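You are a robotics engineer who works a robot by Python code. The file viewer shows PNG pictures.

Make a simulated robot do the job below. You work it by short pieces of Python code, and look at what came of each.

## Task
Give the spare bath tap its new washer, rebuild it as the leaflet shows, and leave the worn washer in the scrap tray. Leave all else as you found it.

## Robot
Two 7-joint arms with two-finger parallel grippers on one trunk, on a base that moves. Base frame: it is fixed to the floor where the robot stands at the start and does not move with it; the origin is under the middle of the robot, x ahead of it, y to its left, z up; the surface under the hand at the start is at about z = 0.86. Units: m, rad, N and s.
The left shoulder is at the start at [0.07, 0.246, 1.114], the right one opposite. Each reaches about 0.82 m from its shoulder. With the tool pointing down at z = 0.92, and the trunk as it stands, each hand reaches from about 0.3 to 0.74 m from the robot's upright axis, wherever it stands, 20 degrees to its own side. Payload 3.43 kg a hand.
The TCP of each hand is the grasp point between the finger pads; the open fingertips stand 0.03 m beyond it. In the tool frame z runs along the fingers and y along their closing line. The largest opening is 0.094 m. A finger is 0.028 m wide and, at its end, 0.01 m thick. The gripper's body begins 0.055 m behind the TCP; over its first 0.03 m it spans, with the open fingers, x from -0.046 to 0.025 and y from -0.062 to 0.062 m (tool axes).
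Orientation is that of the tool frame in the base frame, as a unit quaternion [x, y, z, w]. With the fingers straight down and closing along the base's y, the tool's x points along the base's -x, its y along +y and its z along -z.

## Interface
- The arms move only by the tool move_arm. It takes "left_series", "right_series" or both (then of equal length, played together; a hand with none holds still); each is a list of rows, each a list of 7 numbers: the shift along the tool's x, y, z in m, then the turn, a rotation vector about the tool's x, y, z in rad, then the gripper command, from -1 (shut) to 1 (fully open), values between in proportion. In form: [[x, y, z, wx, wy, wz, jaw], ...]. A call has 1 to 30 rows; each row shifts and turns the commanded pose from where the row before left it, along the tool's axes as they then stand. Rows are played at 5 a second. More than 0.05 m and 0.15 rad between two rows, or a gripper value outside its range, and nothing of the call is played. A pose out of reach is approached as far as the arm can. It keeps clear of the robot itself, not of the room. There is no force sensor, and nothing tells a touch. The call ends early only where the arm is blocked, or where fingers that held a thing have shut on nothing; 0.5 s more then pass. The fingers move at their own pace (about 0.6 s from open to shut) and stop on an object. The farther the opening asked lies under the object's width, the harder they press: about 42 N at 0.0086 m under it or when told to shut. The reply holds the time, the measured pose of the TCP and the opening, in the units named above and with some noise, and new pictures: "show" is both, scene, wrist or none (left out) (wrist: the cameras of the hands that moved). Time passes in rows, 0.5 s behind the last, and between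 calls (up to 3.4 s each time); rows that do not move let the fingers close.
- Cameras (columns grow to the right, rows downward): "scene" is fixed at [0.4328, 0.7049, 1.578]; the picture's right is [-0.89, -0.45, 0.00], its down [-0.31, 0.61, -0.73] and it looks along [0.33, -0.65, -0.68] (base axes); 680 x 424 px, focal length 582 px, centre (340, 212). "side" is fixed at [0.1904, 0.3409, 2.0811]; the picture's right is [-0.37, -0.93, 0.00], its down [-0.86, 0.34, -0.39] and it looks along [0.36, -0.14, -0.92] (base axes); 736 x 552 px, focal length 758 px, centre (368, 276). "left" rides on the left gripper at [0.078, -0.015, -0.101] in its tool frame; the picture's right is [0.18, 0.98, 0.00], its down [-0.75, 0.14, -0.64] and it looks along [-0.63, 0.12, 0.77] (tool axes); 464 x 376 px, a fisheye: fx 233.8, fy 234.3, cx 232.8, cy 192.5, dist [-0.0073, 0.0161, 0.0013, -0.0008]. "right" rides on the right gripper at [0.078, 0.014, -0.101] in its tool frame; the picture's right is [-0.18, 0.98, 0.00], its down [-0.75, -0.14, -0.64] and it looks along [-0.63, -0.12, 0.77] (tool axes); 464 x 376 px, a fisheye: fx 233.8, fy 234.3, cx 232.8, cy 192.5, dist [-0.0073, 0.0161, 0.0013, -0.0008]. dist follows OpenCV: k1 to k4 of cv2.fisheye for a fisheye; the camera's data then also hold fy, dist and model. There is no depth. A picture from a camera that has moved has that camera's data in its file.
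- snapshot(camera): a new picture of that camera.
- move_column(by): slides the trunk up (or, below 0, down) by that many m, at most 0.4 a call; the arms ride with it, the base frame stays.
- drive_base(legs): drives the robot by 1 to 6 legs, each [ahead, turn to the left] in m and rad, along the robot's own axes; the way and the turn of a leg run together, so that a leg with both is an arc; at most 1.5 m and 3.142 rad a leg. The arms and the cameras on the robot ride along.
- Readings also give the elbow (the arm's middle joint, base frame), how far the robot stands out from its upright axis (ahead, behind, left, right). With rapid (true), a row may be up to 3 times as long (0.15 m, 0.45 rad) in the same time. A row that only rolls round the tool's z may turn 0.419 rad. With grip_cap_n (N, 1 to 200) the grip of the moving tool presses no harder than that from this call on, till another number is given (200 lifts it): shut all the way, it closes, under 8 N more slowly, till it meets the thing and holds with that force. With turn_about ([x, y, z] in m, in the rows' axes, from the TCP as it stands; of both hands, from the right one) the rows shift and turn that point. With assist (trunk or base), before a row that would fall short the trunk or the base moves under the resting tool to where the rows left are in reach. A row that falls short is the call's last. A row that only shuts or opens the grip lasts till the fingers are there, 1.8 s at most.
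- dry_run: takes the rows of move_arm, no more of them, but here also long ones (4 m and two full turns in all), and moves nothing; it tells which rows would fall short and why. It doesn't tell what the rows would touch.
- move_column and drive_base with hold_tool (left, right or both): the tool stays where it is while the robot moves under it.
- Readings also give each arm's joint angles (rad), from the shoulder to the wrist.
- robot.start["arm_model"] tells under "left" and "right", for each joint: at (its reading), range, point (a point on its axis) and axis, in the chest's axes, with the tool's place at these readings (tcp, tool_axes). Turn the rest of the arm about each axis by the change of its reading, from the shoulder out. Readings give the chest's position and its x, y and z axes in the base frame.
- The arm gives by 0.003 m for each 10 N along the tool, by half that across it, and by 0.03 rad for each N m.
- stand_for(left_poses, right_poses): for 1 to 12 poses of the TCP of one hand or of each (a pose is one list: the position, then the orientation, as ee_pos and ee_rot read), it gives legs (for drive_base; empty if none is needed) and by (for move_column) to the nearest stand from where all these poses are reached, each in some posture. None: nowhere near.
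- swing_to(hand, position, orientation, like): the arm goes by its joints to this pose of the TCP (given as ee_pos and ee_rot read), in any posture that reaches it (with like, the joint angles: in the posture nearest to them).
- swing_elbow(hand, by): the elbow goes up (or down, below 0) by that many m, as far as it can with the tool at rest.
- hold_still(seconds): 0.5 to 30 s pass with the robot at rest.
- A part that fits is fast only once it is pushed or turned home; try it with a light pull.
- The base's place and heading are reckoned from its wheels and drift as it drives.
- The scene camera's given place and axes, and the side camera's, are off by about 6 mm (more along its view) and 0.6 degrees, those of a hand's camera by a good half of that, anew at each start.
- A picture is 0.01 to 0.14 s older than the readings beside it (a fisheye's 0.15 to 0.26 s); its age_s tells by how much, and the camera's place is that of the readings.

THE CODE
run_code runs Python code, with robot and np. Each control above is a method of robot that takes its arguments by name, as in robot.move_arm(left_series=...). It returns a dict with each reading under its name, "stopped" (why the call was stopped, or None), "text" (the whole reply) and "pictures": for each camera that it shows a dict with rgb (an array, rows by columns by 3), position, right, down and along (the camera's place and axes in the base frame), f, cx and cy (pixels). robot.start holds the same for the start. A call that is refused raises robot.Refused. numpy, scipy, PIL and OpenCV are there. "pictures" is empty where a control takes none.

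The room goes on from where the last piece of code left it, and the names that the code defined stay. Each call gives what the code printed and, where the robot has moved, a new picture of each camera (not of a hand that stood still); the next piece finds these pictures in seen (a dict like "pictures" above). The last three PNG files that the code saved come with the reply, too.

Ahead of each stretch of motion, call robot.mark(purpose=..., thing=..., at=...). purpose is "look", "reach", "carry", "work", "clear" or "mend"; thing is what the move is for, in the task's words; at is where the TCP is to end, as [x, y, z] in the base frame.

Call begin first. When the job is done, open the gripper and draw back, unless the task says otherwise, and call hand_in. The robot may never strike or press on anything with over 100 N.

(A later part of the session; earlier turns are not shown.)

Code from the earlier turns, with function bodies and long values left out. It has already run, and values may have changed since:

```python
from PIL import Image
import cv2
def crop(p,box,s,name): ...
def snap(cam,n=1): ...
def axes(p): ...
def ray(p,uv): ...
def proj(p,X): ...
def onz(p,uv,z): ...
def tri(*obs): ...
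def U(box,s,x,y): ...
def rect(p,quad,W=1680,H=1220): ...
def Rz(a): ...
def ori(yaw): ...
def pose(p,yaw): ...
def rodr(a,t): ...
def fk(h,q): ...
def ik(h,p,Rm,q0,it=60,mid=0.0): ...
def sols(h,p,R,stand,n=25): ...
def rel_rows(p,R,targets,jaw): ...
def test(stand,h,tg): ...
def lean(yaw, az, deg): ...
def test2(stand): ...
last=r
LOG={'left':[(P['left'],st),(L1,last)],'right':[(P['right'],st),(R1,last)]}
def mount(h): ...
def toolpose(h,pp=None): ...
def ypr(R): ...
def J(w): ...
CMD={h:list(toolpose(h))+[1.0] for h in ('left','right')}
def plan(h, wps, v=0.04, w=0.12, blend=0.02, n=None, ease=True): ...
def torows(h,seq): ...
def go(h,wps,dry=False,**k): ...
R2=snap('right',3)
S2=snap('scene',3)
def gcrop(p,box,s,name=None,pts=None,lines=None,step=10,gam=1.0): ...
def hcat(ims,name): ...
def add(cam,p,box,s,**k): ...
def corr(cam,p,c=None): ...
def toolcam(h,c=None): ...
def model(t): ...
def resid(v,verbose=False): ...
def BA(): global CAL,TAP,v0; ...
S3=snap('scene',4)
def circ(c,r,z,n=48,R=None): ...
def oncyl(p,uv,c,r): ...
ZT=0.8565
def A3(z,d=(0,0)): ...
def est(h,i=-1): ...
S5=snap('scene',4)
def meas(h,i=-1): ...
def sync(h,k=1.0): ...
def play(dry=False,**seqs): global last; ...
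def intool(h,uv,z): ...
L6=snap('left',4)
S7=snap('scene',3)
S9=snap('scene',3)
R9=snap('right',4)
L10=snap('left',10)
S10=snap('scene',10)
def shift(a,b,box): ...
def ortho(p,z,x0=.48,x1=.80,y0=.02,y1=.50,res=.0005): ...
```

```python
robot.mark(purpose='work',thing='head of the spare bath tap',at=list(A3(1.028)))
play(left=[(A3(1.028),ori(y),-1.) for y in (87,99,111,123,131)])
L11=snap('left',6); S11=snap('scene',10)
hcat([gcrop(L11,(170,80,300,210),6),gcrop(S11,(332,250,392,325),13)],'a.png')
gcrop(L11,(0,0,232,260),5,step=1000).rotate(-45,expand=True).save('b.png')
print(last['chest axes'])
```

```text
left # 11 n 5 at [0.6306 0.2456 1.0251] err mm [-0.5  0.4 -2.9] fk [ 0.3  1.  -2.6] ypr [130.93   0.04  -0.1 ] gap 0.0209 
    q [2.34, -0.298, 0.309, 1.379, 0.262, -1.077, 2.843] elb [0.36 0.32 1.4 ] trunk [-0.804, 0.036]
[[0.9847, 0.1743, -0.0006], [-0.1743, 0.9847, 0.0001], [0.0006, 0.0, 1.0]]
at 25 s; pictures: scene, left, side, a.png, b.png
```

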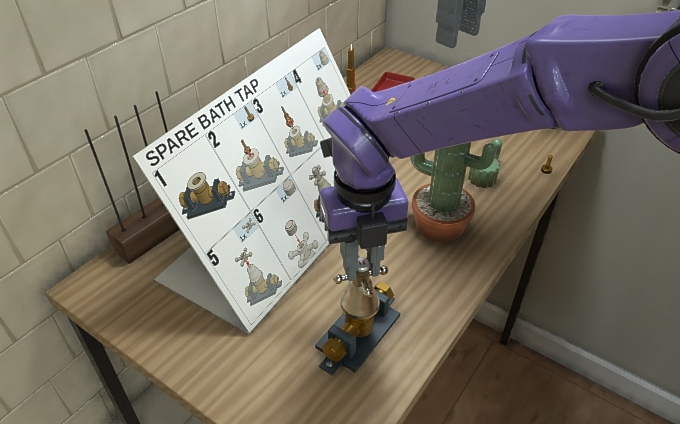

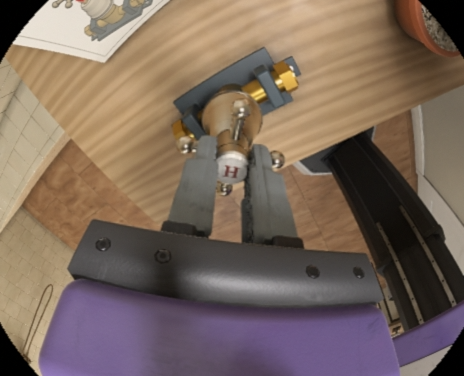

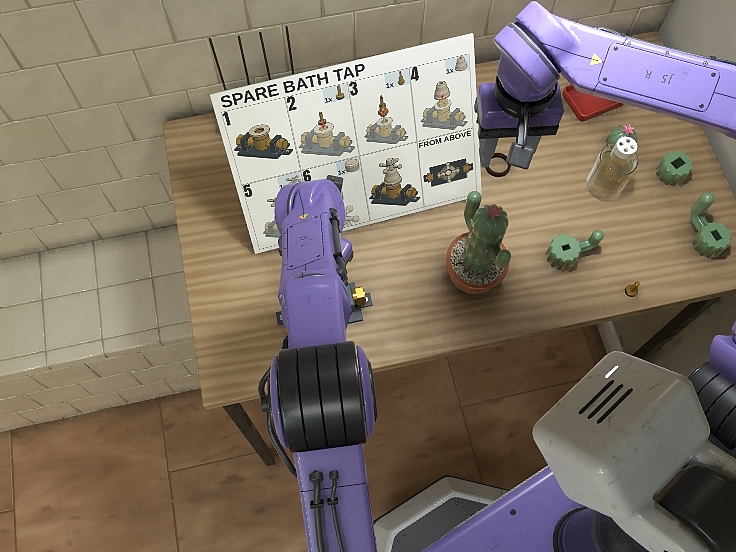

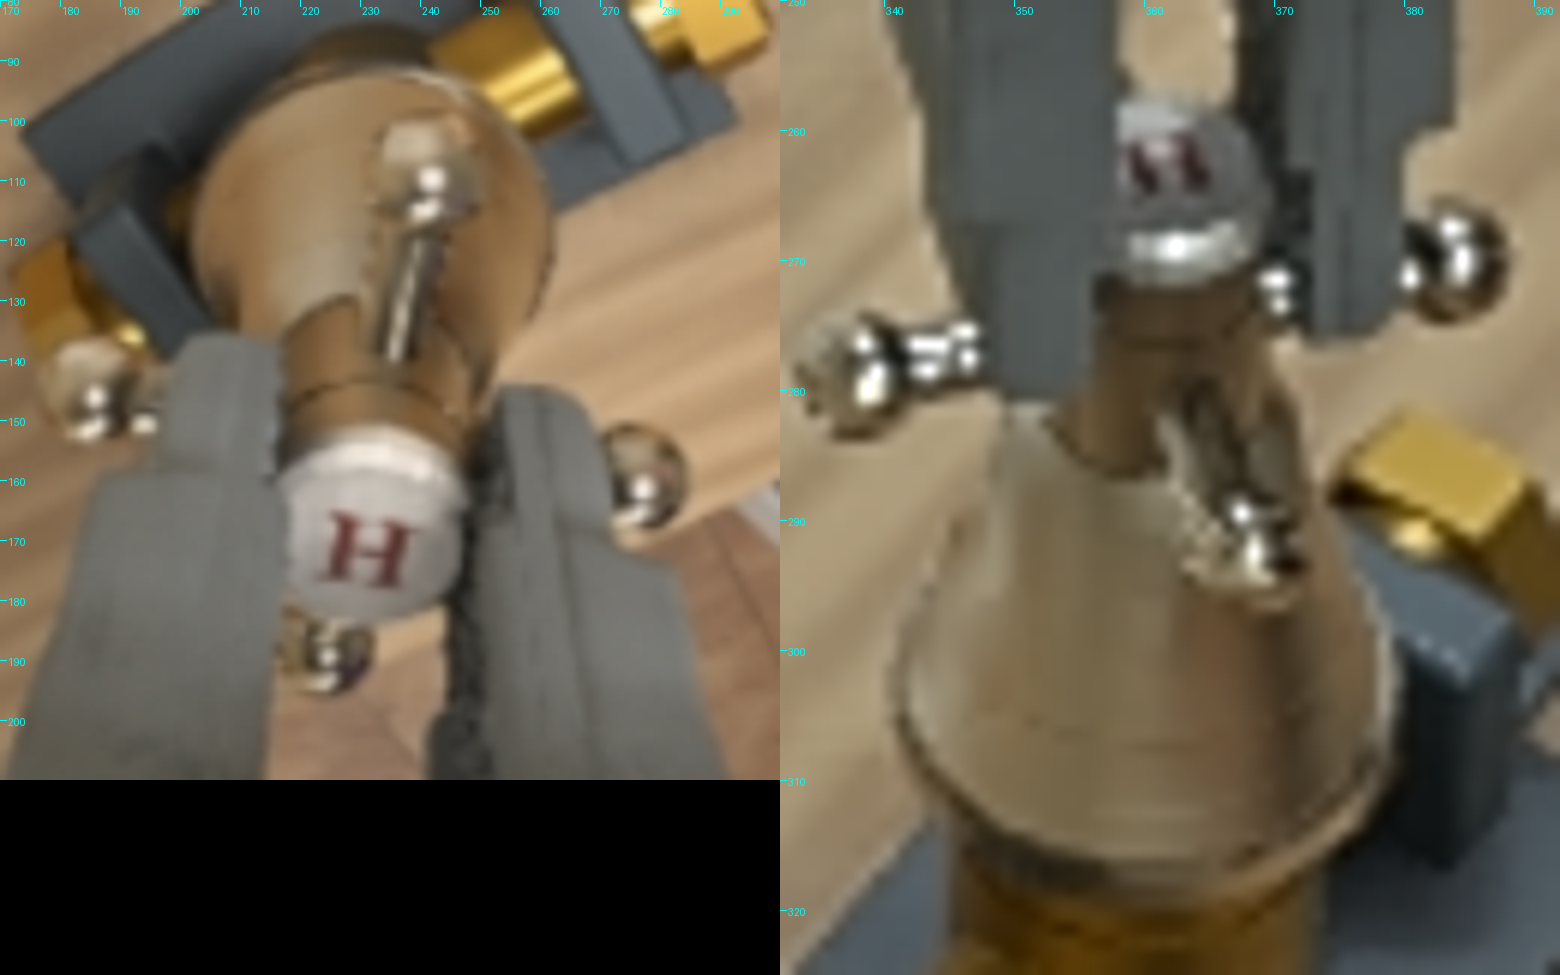

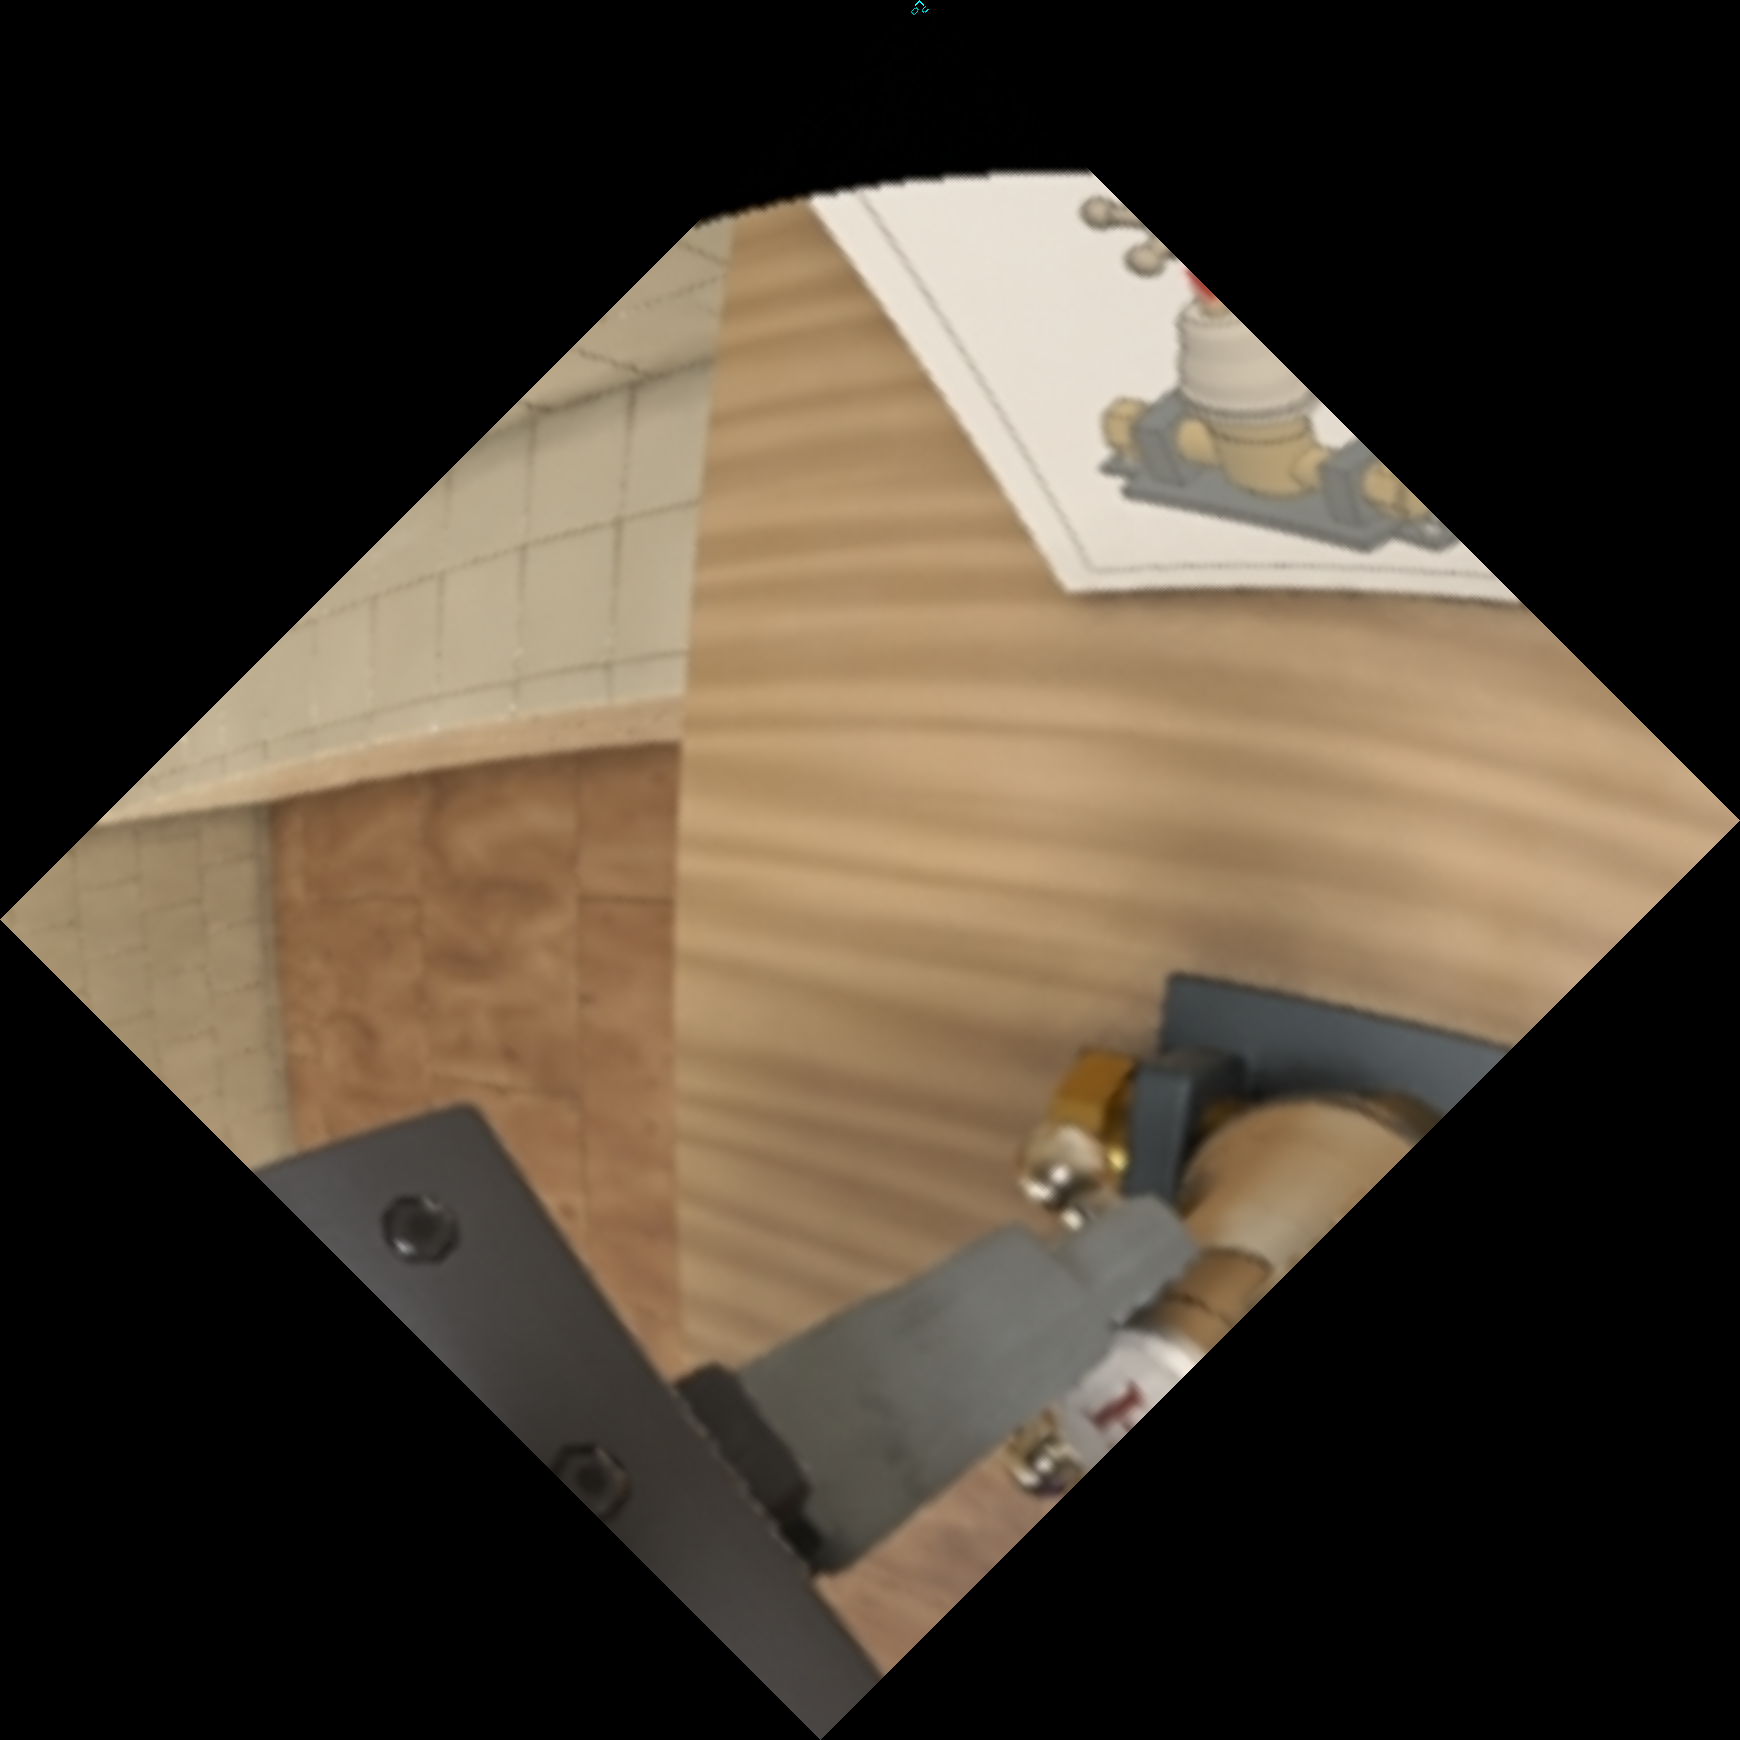

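```python
for nm,p in dict(S3=S3,S5=S5,S10=S10,S11=S11).items():
    g=p['rgb'].astype(float)
    b=g[266:272,360:364,2]; w=np.clip(b-b.min(),0,None)**2
    print(nm,'hl',(w.sum(1)@(np.arange(266,272)+.5)/w.sum()).round(3),(w.sum(0)@(np.arange(360,364)+.5)/w.sum()).round(3))
    print('   blue',g[265:280,358:361,2].mean(1).round(0))
    print('   red',g[273:290,358:361,0].mean(1).round(0))
for i in range(6,12):
    rr=LOG['left'][i][1]; print(i,rr['chest axes'][0][2],rr['chest axes'][2][0],[round(x[0][2],4) for x in est('left',i)])
TC=toolcam('left')
print('H',intool('left',(231.1,171.7),.0165))
ls=[proj(TC,circ((-.0004,.0003),.011,z)) for z in (.030,)]+[proj(TC,np.array([[.0133,s*.0112,.03],[-.0133,s*.0112,.03]])) for s in(1,-1)]
gcrop(L11,(195,120,275,195),14,'a.png',lines=ls)
print('seam z in tool',oncyl(TC,(232.5,143.3),np.array([-.0004,.0003]),.011))
```

```text
S3 hl 269.36 362.151
   blue [ 85.  86.  83. 106. 126. 117. 117.  64.  57.  56.  56.  57.  52.  56.  53.]
   red [ 98. 100. 100.  99.  95.  98.  94.  86.  84.  85.  84.  80.  79. 105. 125. 127. 124.]
S5 hl 269.388 362.182
   blue [ 76.  68.  70. 150. 146. 129. 122.  67.  62.  63.  63.  44.  54.  57.  53.]
   red [107. 109. 108.  87.  97. 100.  94.  85.  82.  83.  80.  76.  73. 103. 130. 127. 125.]
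S10 hl 269.176 362.163
   blue [67. 66. 61. 84. 88. 99. 85. 54. 51. 51. 51. 32. 43. 47. 42.]
   red [ 89.  90.  90.  69.  80.  83.  77.  71.  73.  74.  72.  69.  69.  98. 125. 126. 124.]
S11 hl 269.109 362.374
   blue [ 86.  92.  82. 136. 130.  94.  75.  39.  36.  37.  37.  30.  38.  38.  38.]
   red [ 64.  68.  70.  63.  74.  76.  77.  76.  79.  75.  73.  72.  68.  75. 119. 119. 116.]
6 0.0 -0.0001 [np.float64(1.0244), np.float64(1.0233), np.float64(1.0246)]
7 -0.0014 0.0014 [np.float64(1.0244), np.float64(1.0232), np.float64(1.0259)]
8 -0.0026 0.0025 [np.float64(1.0244), np.float64(1.0241), np.float64(1.026)]
9 -0.0006 0.0006 [np.float64(1.0245), np.float64(1.025), np.float64(1.0248)]
10 -0.0006 0.0006 [np.float64(1.025), np.float64(1.0246), np.float64(1.0256)]
11 -0.0006 0.0006 [np.float64(1.0252), np.float64(1.0246), np.float64(1.0254)]
H [-0.0011  0.0004  0.0165]
seam z in tool [ 0.0105 -0.0011  0.0309]
at 25 s; pictures: a.png
```

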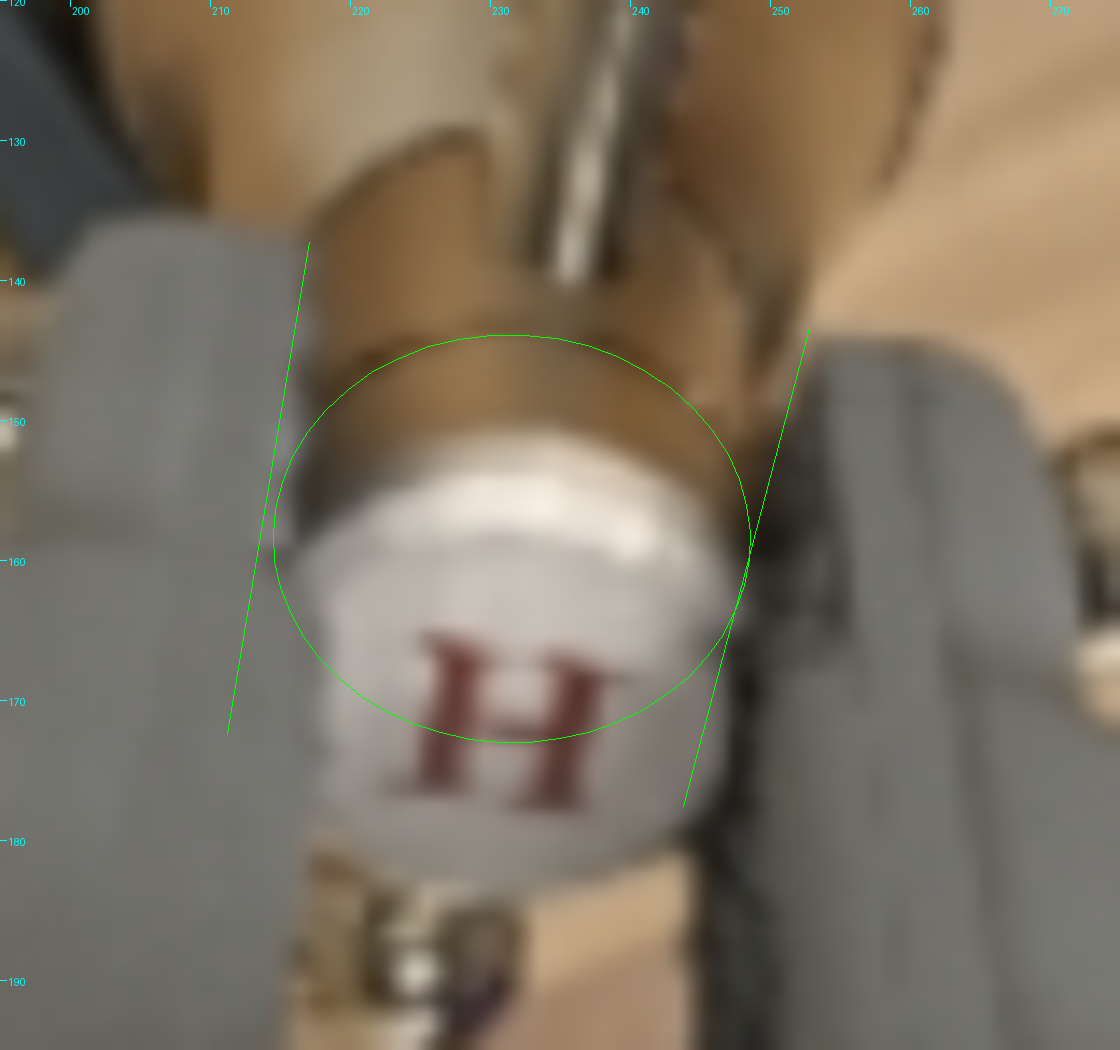

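```python
robot.mark(purpose='work',thing='cap of the spare bath tap',at=list(A3(1.039)))
play(left=[(A3(z),ori(131),-1.) for z in (1.031,1.034,1.037,1.039)])
L12=snap('left',4); S12=snap('scene',6)
hcat([gcrop(L12,(170,80,300,210),6),gcrop(S12,(332,240,392,325),11)],'a.png')
print(last['chest axes'])
```

```text
left # 12 n 4 at [0.6297 0.2453 1.0256] err mm [ -1.4   0.1 -13.4] fk [ -2.3  -0.3 -12. ] ypr [131.2    0.47   0.07] gap 0.0209 
    q [2.349, -0.302, 0.311, 1.386, 0.269, -1.084, 2.85] elb [0.36 0.32 1.4 ] trunk [-0.804, 0.036]
[[0.9847, 0.1741, -0.0034], [-0.1741, 0.9847, -0.0002], [0.0033, 0.0008, 1.0]]
at 26 s; pictures: scene, right, side, a.png
```

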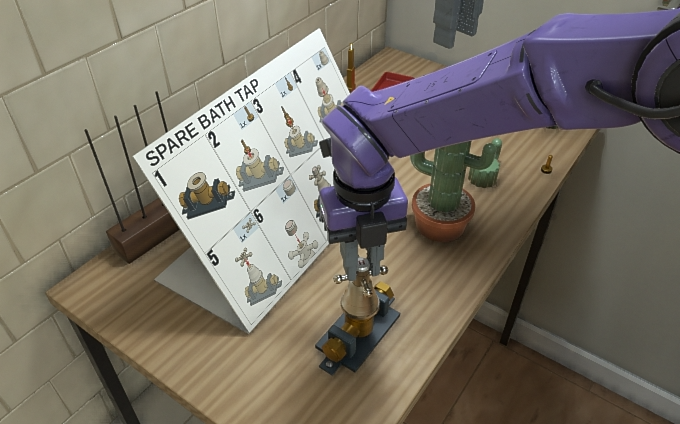

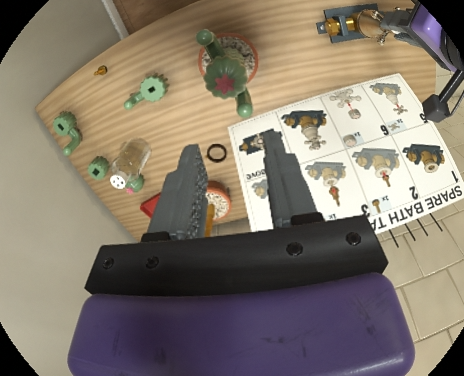

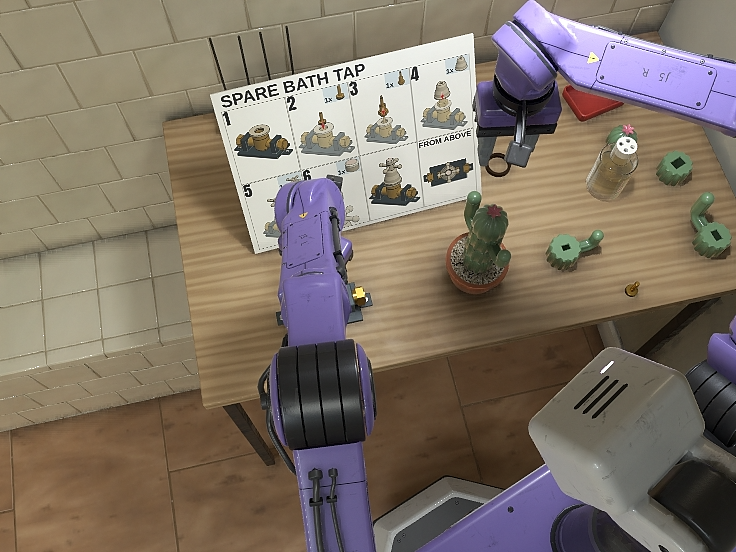

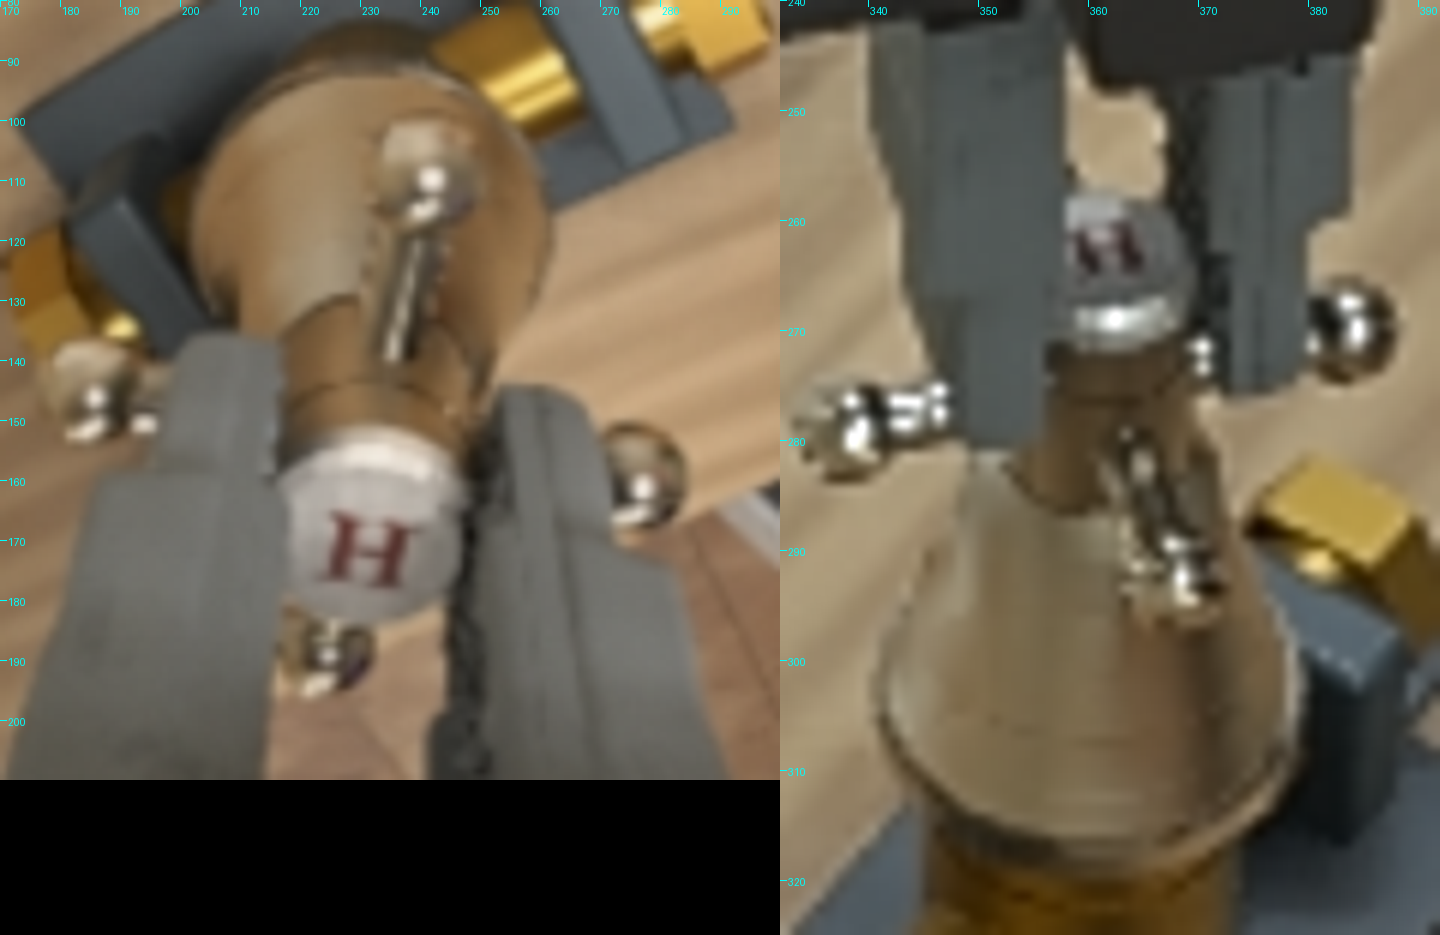

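```python
print([round(x[0][2],4) for x in est('left')])
def roll(h,y0,y1,jaw,step=22,p=None):
    p=CMD[h][0] if p is None else p
    n=int(np.ceil(abs(y1-y0)/step+1)); w=np.ones(n); w[0]=w[-1]=.5
    return [(np.array(p),ori(y0+(y1-y0)*u),jaw) for u in np.cumsum(w)/w.sum()]
s=[(A3(z),ori(131),-1.) for z in (1.032,1.0255,1.0255)]+[(A3(1.0255),ori(131),J(.034)),(A3(1.0272),ori(128),J(.034))]
s+=roll('left',128,-169,J(.034),p=A3(1.0272)); s+=[s[-1],(A3(1.0272),ori(-169),-1.)]
play(dry=True,left=s)
robot.mark(purpose='work',thing='cap of the spare bath tap',at=list(A3(1.0272)))
play(left=s)
L13=snap('left',4); S13=snap('scene',6); print(last['chest axes'])
s=[(A3(1.030),ori(-165),-1.)]+roll('left',-165,-99,-1.,step=14,p=A3(1.030))
play(left=s); print(last['chest axes'])
L14=snap('left',4); S14=snap('scene',6)
hcat([gcrop(L13,(170,80,300,210),6),gcrop(L14,(170,80,300,210),6)],'a.png')
hcat([gcrop(S13,(325,240,400,325),10),gcrop(S14,(325,240,400,325),10)],'b.png')
```

```text
[np.float64(1.0253), np.float64(1.0243), np.float64(1.027)]
22 rows: every row is in reach
left # 13 n 22 at [0.6314 0.2461 1.0267] err mm [ 0.2  0.8 -0.5] fk [ 1.3  0.9 -1.1] ypr [-169.06    0.05   -0.2 ] gap 0.0209 
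    q [1.747, 0.293, 1.309, 1.375, -0.852, -1.677, -1.576] elb [0.4  0.48 1.27] trunk [-0.804, 0.036]
[[0.9847, 0.1741, 0.0], [-0.1741, 0.9847, 0.0002], [0.0001, -0.0002, 1.0]]
left # 14 n 7 at [0.6311 0.2463 1.0268] err mm [ 0.   1.  -3.2] fk [ 0.4  1.1 -2.7] ypr [-98.71  -0.01  -0.1 ] gap 0.0207 
    q [1.909, 0.236, 1.089, 1.381, -0.717, -1.501, -0.463] elb [0.39 0.46 1.31] trunk [-0.804, 0.036]
[[0.9847, 0.1742, -0.0007], [-0.1742, 0.9847, -0.0002], [0.0006, 0.0003, 1.0]]
at 34 s; pictures: scene, right, left, side, a.png, b.png
```

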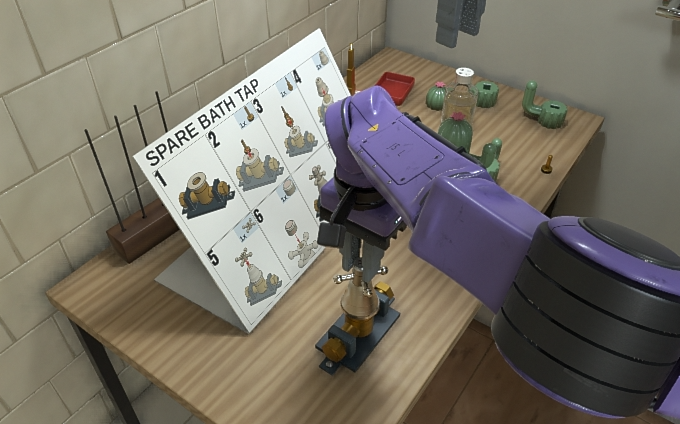

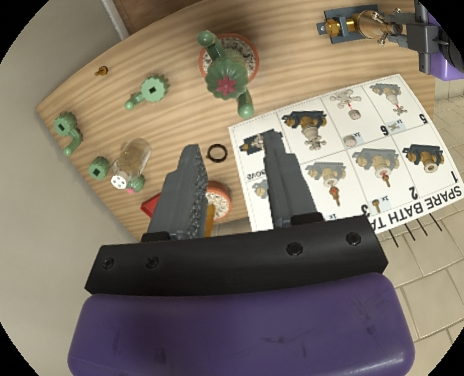

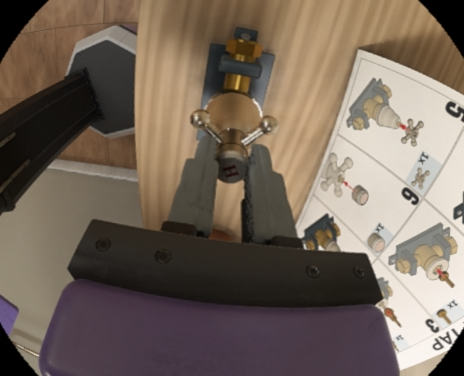

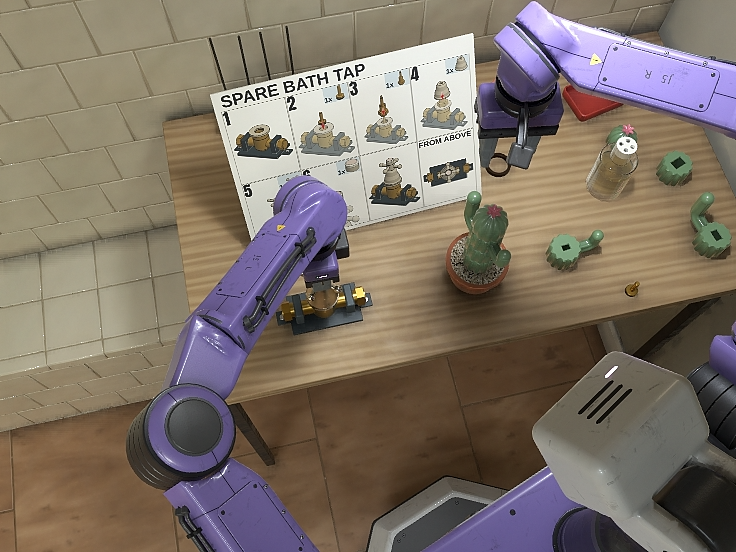

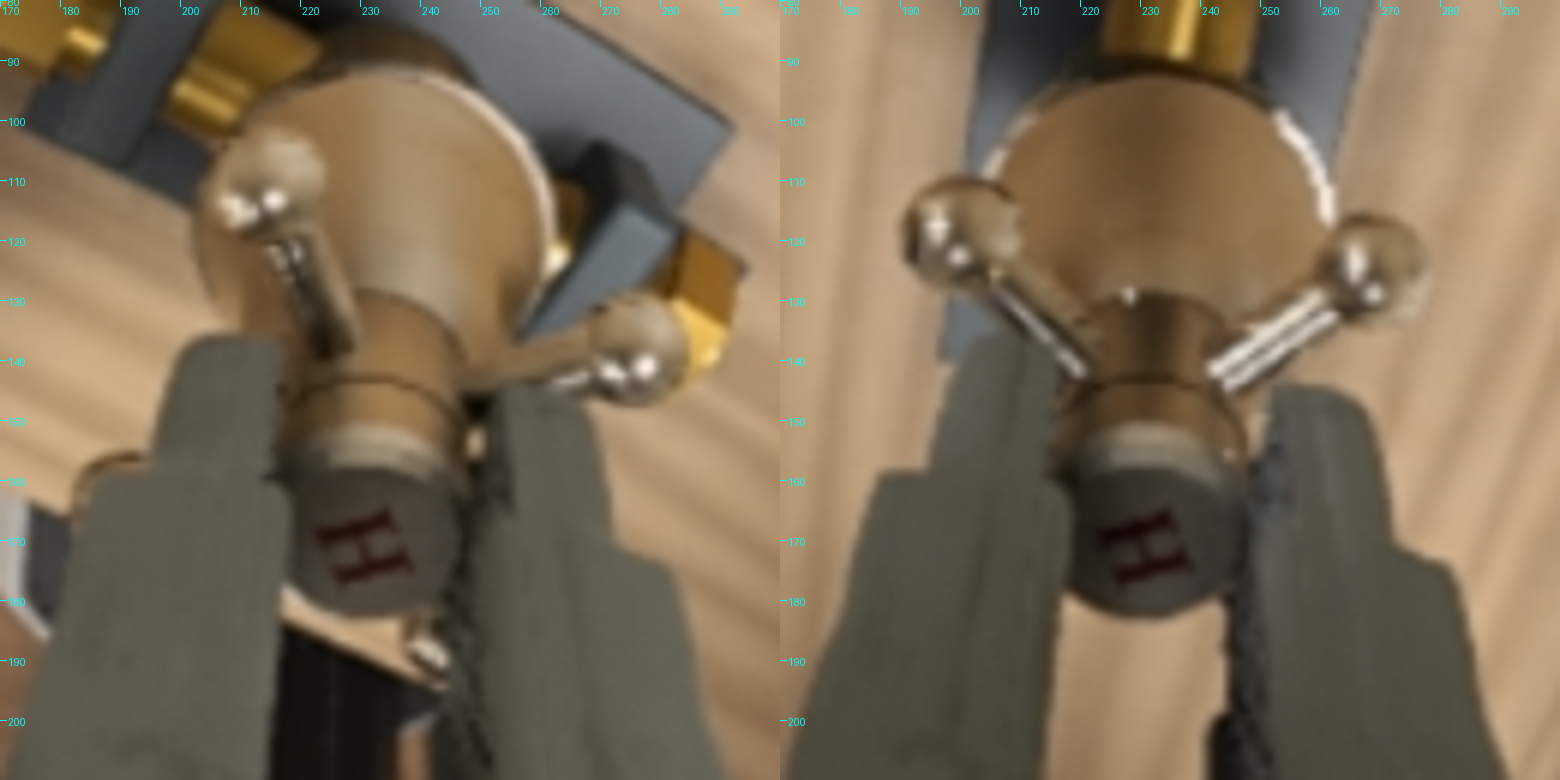

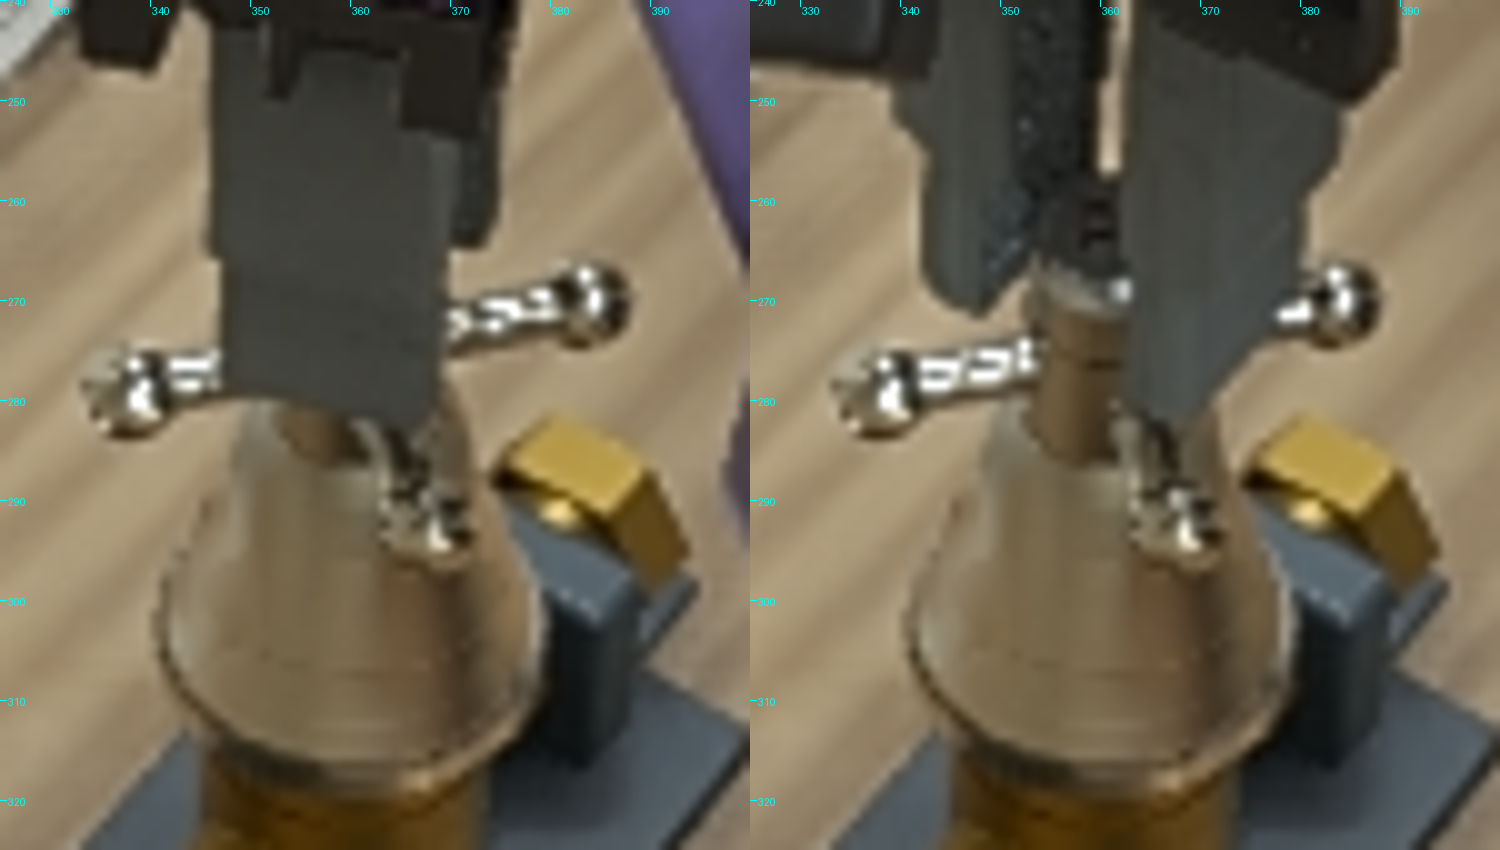

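```python
def tilt(r=None):
    a=(r or last)['chest axes']; return round((a[2][0]-a[0][2])/2*1e4,1)
robot.mark(purpose='work',thing='cap of the spare bath tap',at=list(A3(1.0305)))
y0=-99; PIC={}
for y1 in (-9,66,131):
    play(left=roll('left',y0,y1,-1.,step=18,p=A3(1.0305))); y0=y1
    print('total',y1+169+140,'tilt',tilt()); PIC[y1]=snap('left',4)
    if tilt()<2.5: break
S15=snap('scene',6)
hcat([gcrop(p,(190,100,280,195),6) for p in PIC.values()],'a.png')
gcrop(S15,(325,240,400,325),10,'b.png')
```

```text
left # 15 n 6 at [0.631  0.2458 1.0274] err mm [-0.1  0.5 -3.1] fk [ 0.2  0.  -2.7] ypr [-8.73  0.01  0.07] gap 0.0207 
    q [2.121, 0.077, 0.773, 1.381, -0.438, -1.269, 0.89] elb [0.38 0.42 1.36] trunk [-0.804, 0.036]
total 300 tilt 6.0
left # 16 n 6 at [0.6312 0.2458 1.0274] err mm [ 0.1  0.5 -3.1] fk [ 0.7  0.  -2.4] ypr [66.11 -0.04 -0.1 ] gap 0.0207 
    q [2.262, -0.11, 0.518, 1.379, -0.094, -1.127, 1.946] elb [0.37 0.37 1.38] trunk [-0.804, 0.036]
total 375 tilt 6.0
left # 17 n 5 at [0.6313 0.2455 1.0273] err mm [ 0.2  0.2 -3.2] fk [ 0.6 -0.5 -2.9] ypr [131.15   0.16  -0.14] gap 0.0207 
    q [2.344, -0.302, 0.307, 1.375, 0.276, -1.086, 2.845] elb [0.36 0.32 1.4 ] trunk [-0.804, 0.036]
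total 440 tilt 6.0
at 38 s; pictures: scene, left, side, a.png, b.png
```

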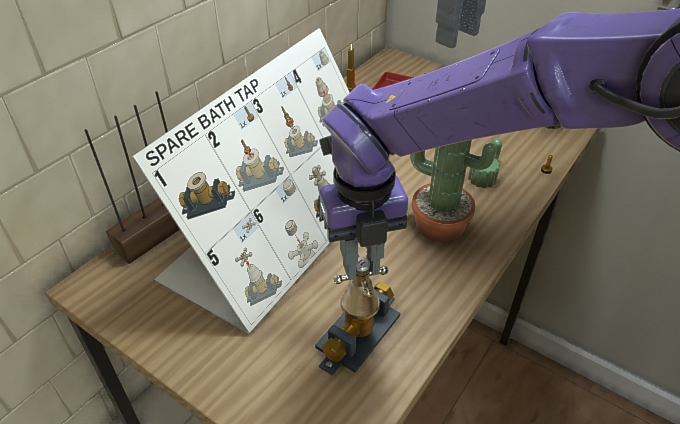

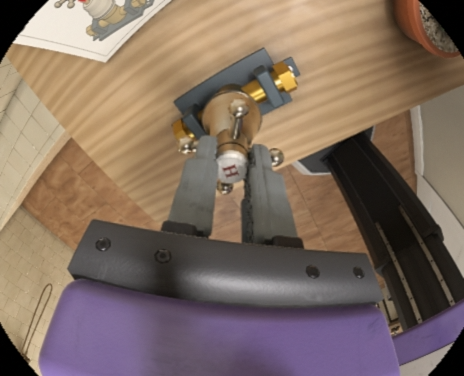

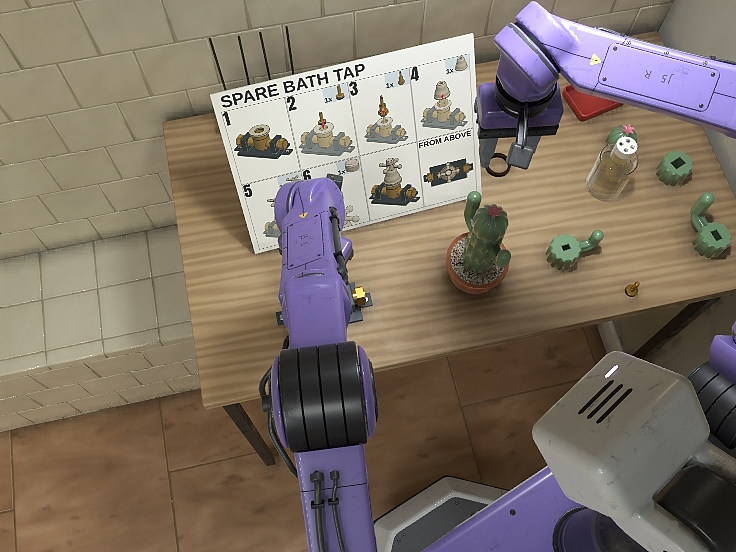

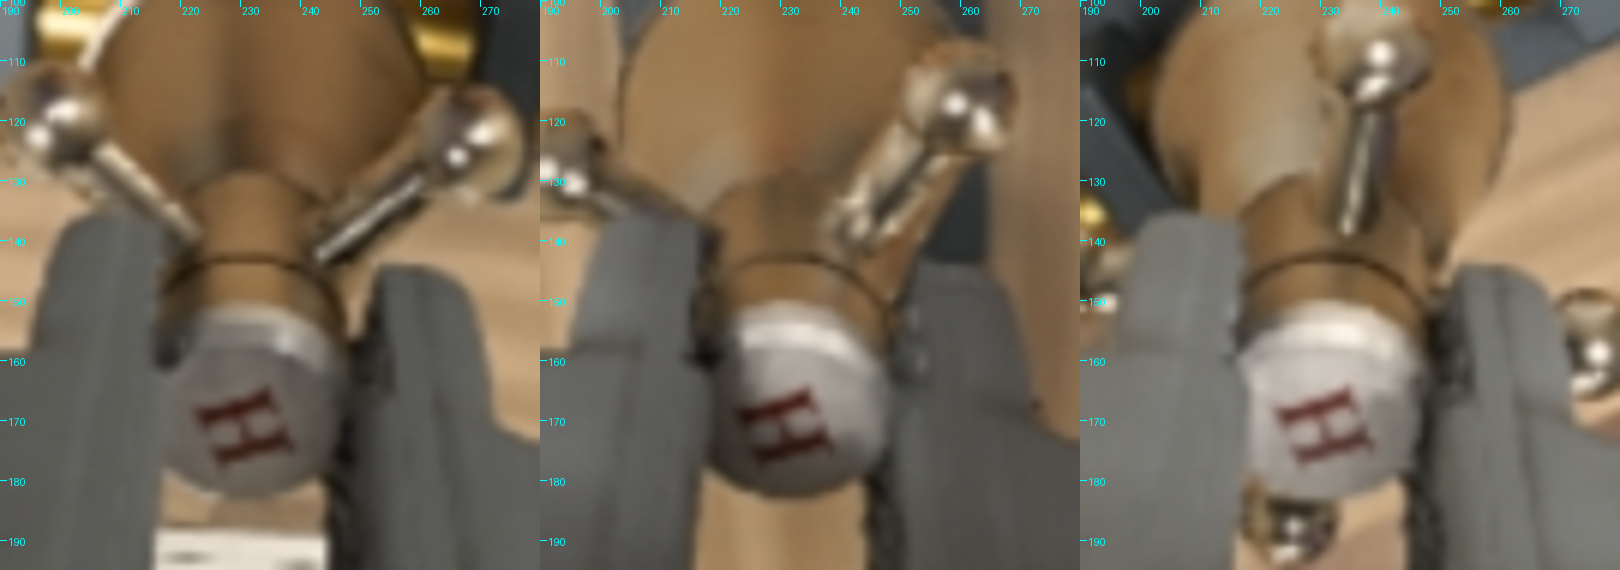

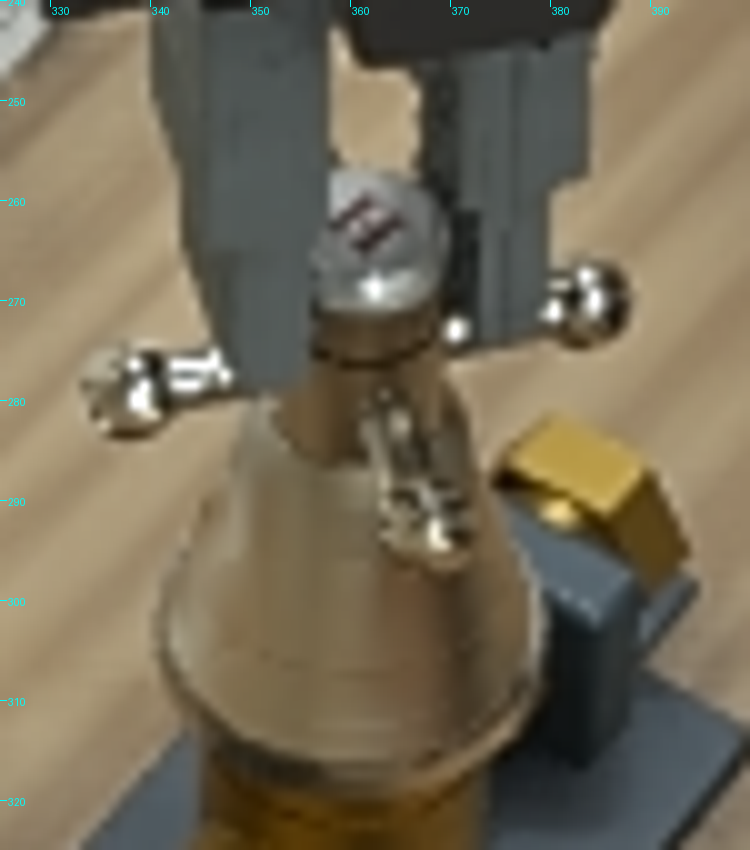

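```python
def regrip(y0,y1,z0,z1,op=.034):
    s=[(A3(z0),ori(y0),-1.),(A3(z0),ori(y0),J(op))]
    d=np.sign(y1-y0)*3
    s+=[(A3(z1),ori(y0+d),J(op))]+roll('left',y0+d,y1,J(op),p=A3(z1)); s+=[s[-1],(A3(z1),ori(y1),-1.)]
    play(left=s)
robot.mark(purpose='work',thing='cap of the spare bath tap',at=list(A3(1.0315)))
regrip(131,-169,1.0277,1.028)
TOT=440; y0=-169; PIC={}; L16=snap('left',4)
for y1 in (-59,36,131):
    s=[(A3(1.0313),ori(y0+3),-1.)] if y0==-169 else []
    play(left=s+roll('left',y0+3*len(s),y1,-1.,step=19,p=A3(1.0313))); TOT+=y1-y0; y0=y1
    print('total',TOT,'tilt',tilt()); PIC[y1]=snap('left',4)
    if tilt()<2.5: break
S16=snap('scene',6)
hcat([gcrop(p,(190,100,280,195),6) for p in PIC.values()],'a.png')
gcrop(S16,(325,240,400,325),8,'b.png')
```

```text
left # 18 n 20 at [0.6315 0.2458 1.0273] err mm [ 0.4  0.5 -0.7] fk [ 0.8  0.4 -1. ] ypr [-169.03    0.07    0.08] gap 0.0209 
    q [1.751, 0.29, 1.307, 1.375, -0.848, -1.681, -1.573] elb [0.4  0.48 1.27] trunk [-0.804, 0.036]
left # 19 n 8 at [0.631  0.2453 1.0276] err mm [-0.1  0.1 -3.7] fk [ 0.1 -0.3 -2.9] ypr [-58.83   0.09  -0.14] gap 0.0209 
    q [2.007, 0.176, 0.951, 1.381, -0.606, -1.396, 0.147] elb [0.39 0.45 1.33] trunk [-0.804, 0.036]
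total 550 tilt 8.0
left # 20 n 6 at [0.6311 0.2457 1.0277] err mm [ 0.   0.4 -3.6] fk [ 0.4 -0.1 -3.2] ypr [36.32  0.15 -0.02] gap 0.0209 
    q [2.206, -0.026, 0.625, 1.377, -0.248, -1.183, 1.538] elb [0.38 0.39 1.38] trunk [-0.804, 0.036]
total 645 tilt 8.5
left # 21 n 6 at [0.6311 0.2452 1.0283] err mm [-0.  -0.1 -3. ] fk [ 0.3 -0.7 -2.9] ypr [131.49   0.18  -0.11] gap 0.0209 
    q [2.347, -0.302, 0.309, 1.377, 0.274, -1.087, 2.852] elb [0.36 0.32 1.4 ] trunk [-0.804, 0.036]
total 740 tilt 8.0
at 49 s; pictures: scene, side, a.png, b.png
```

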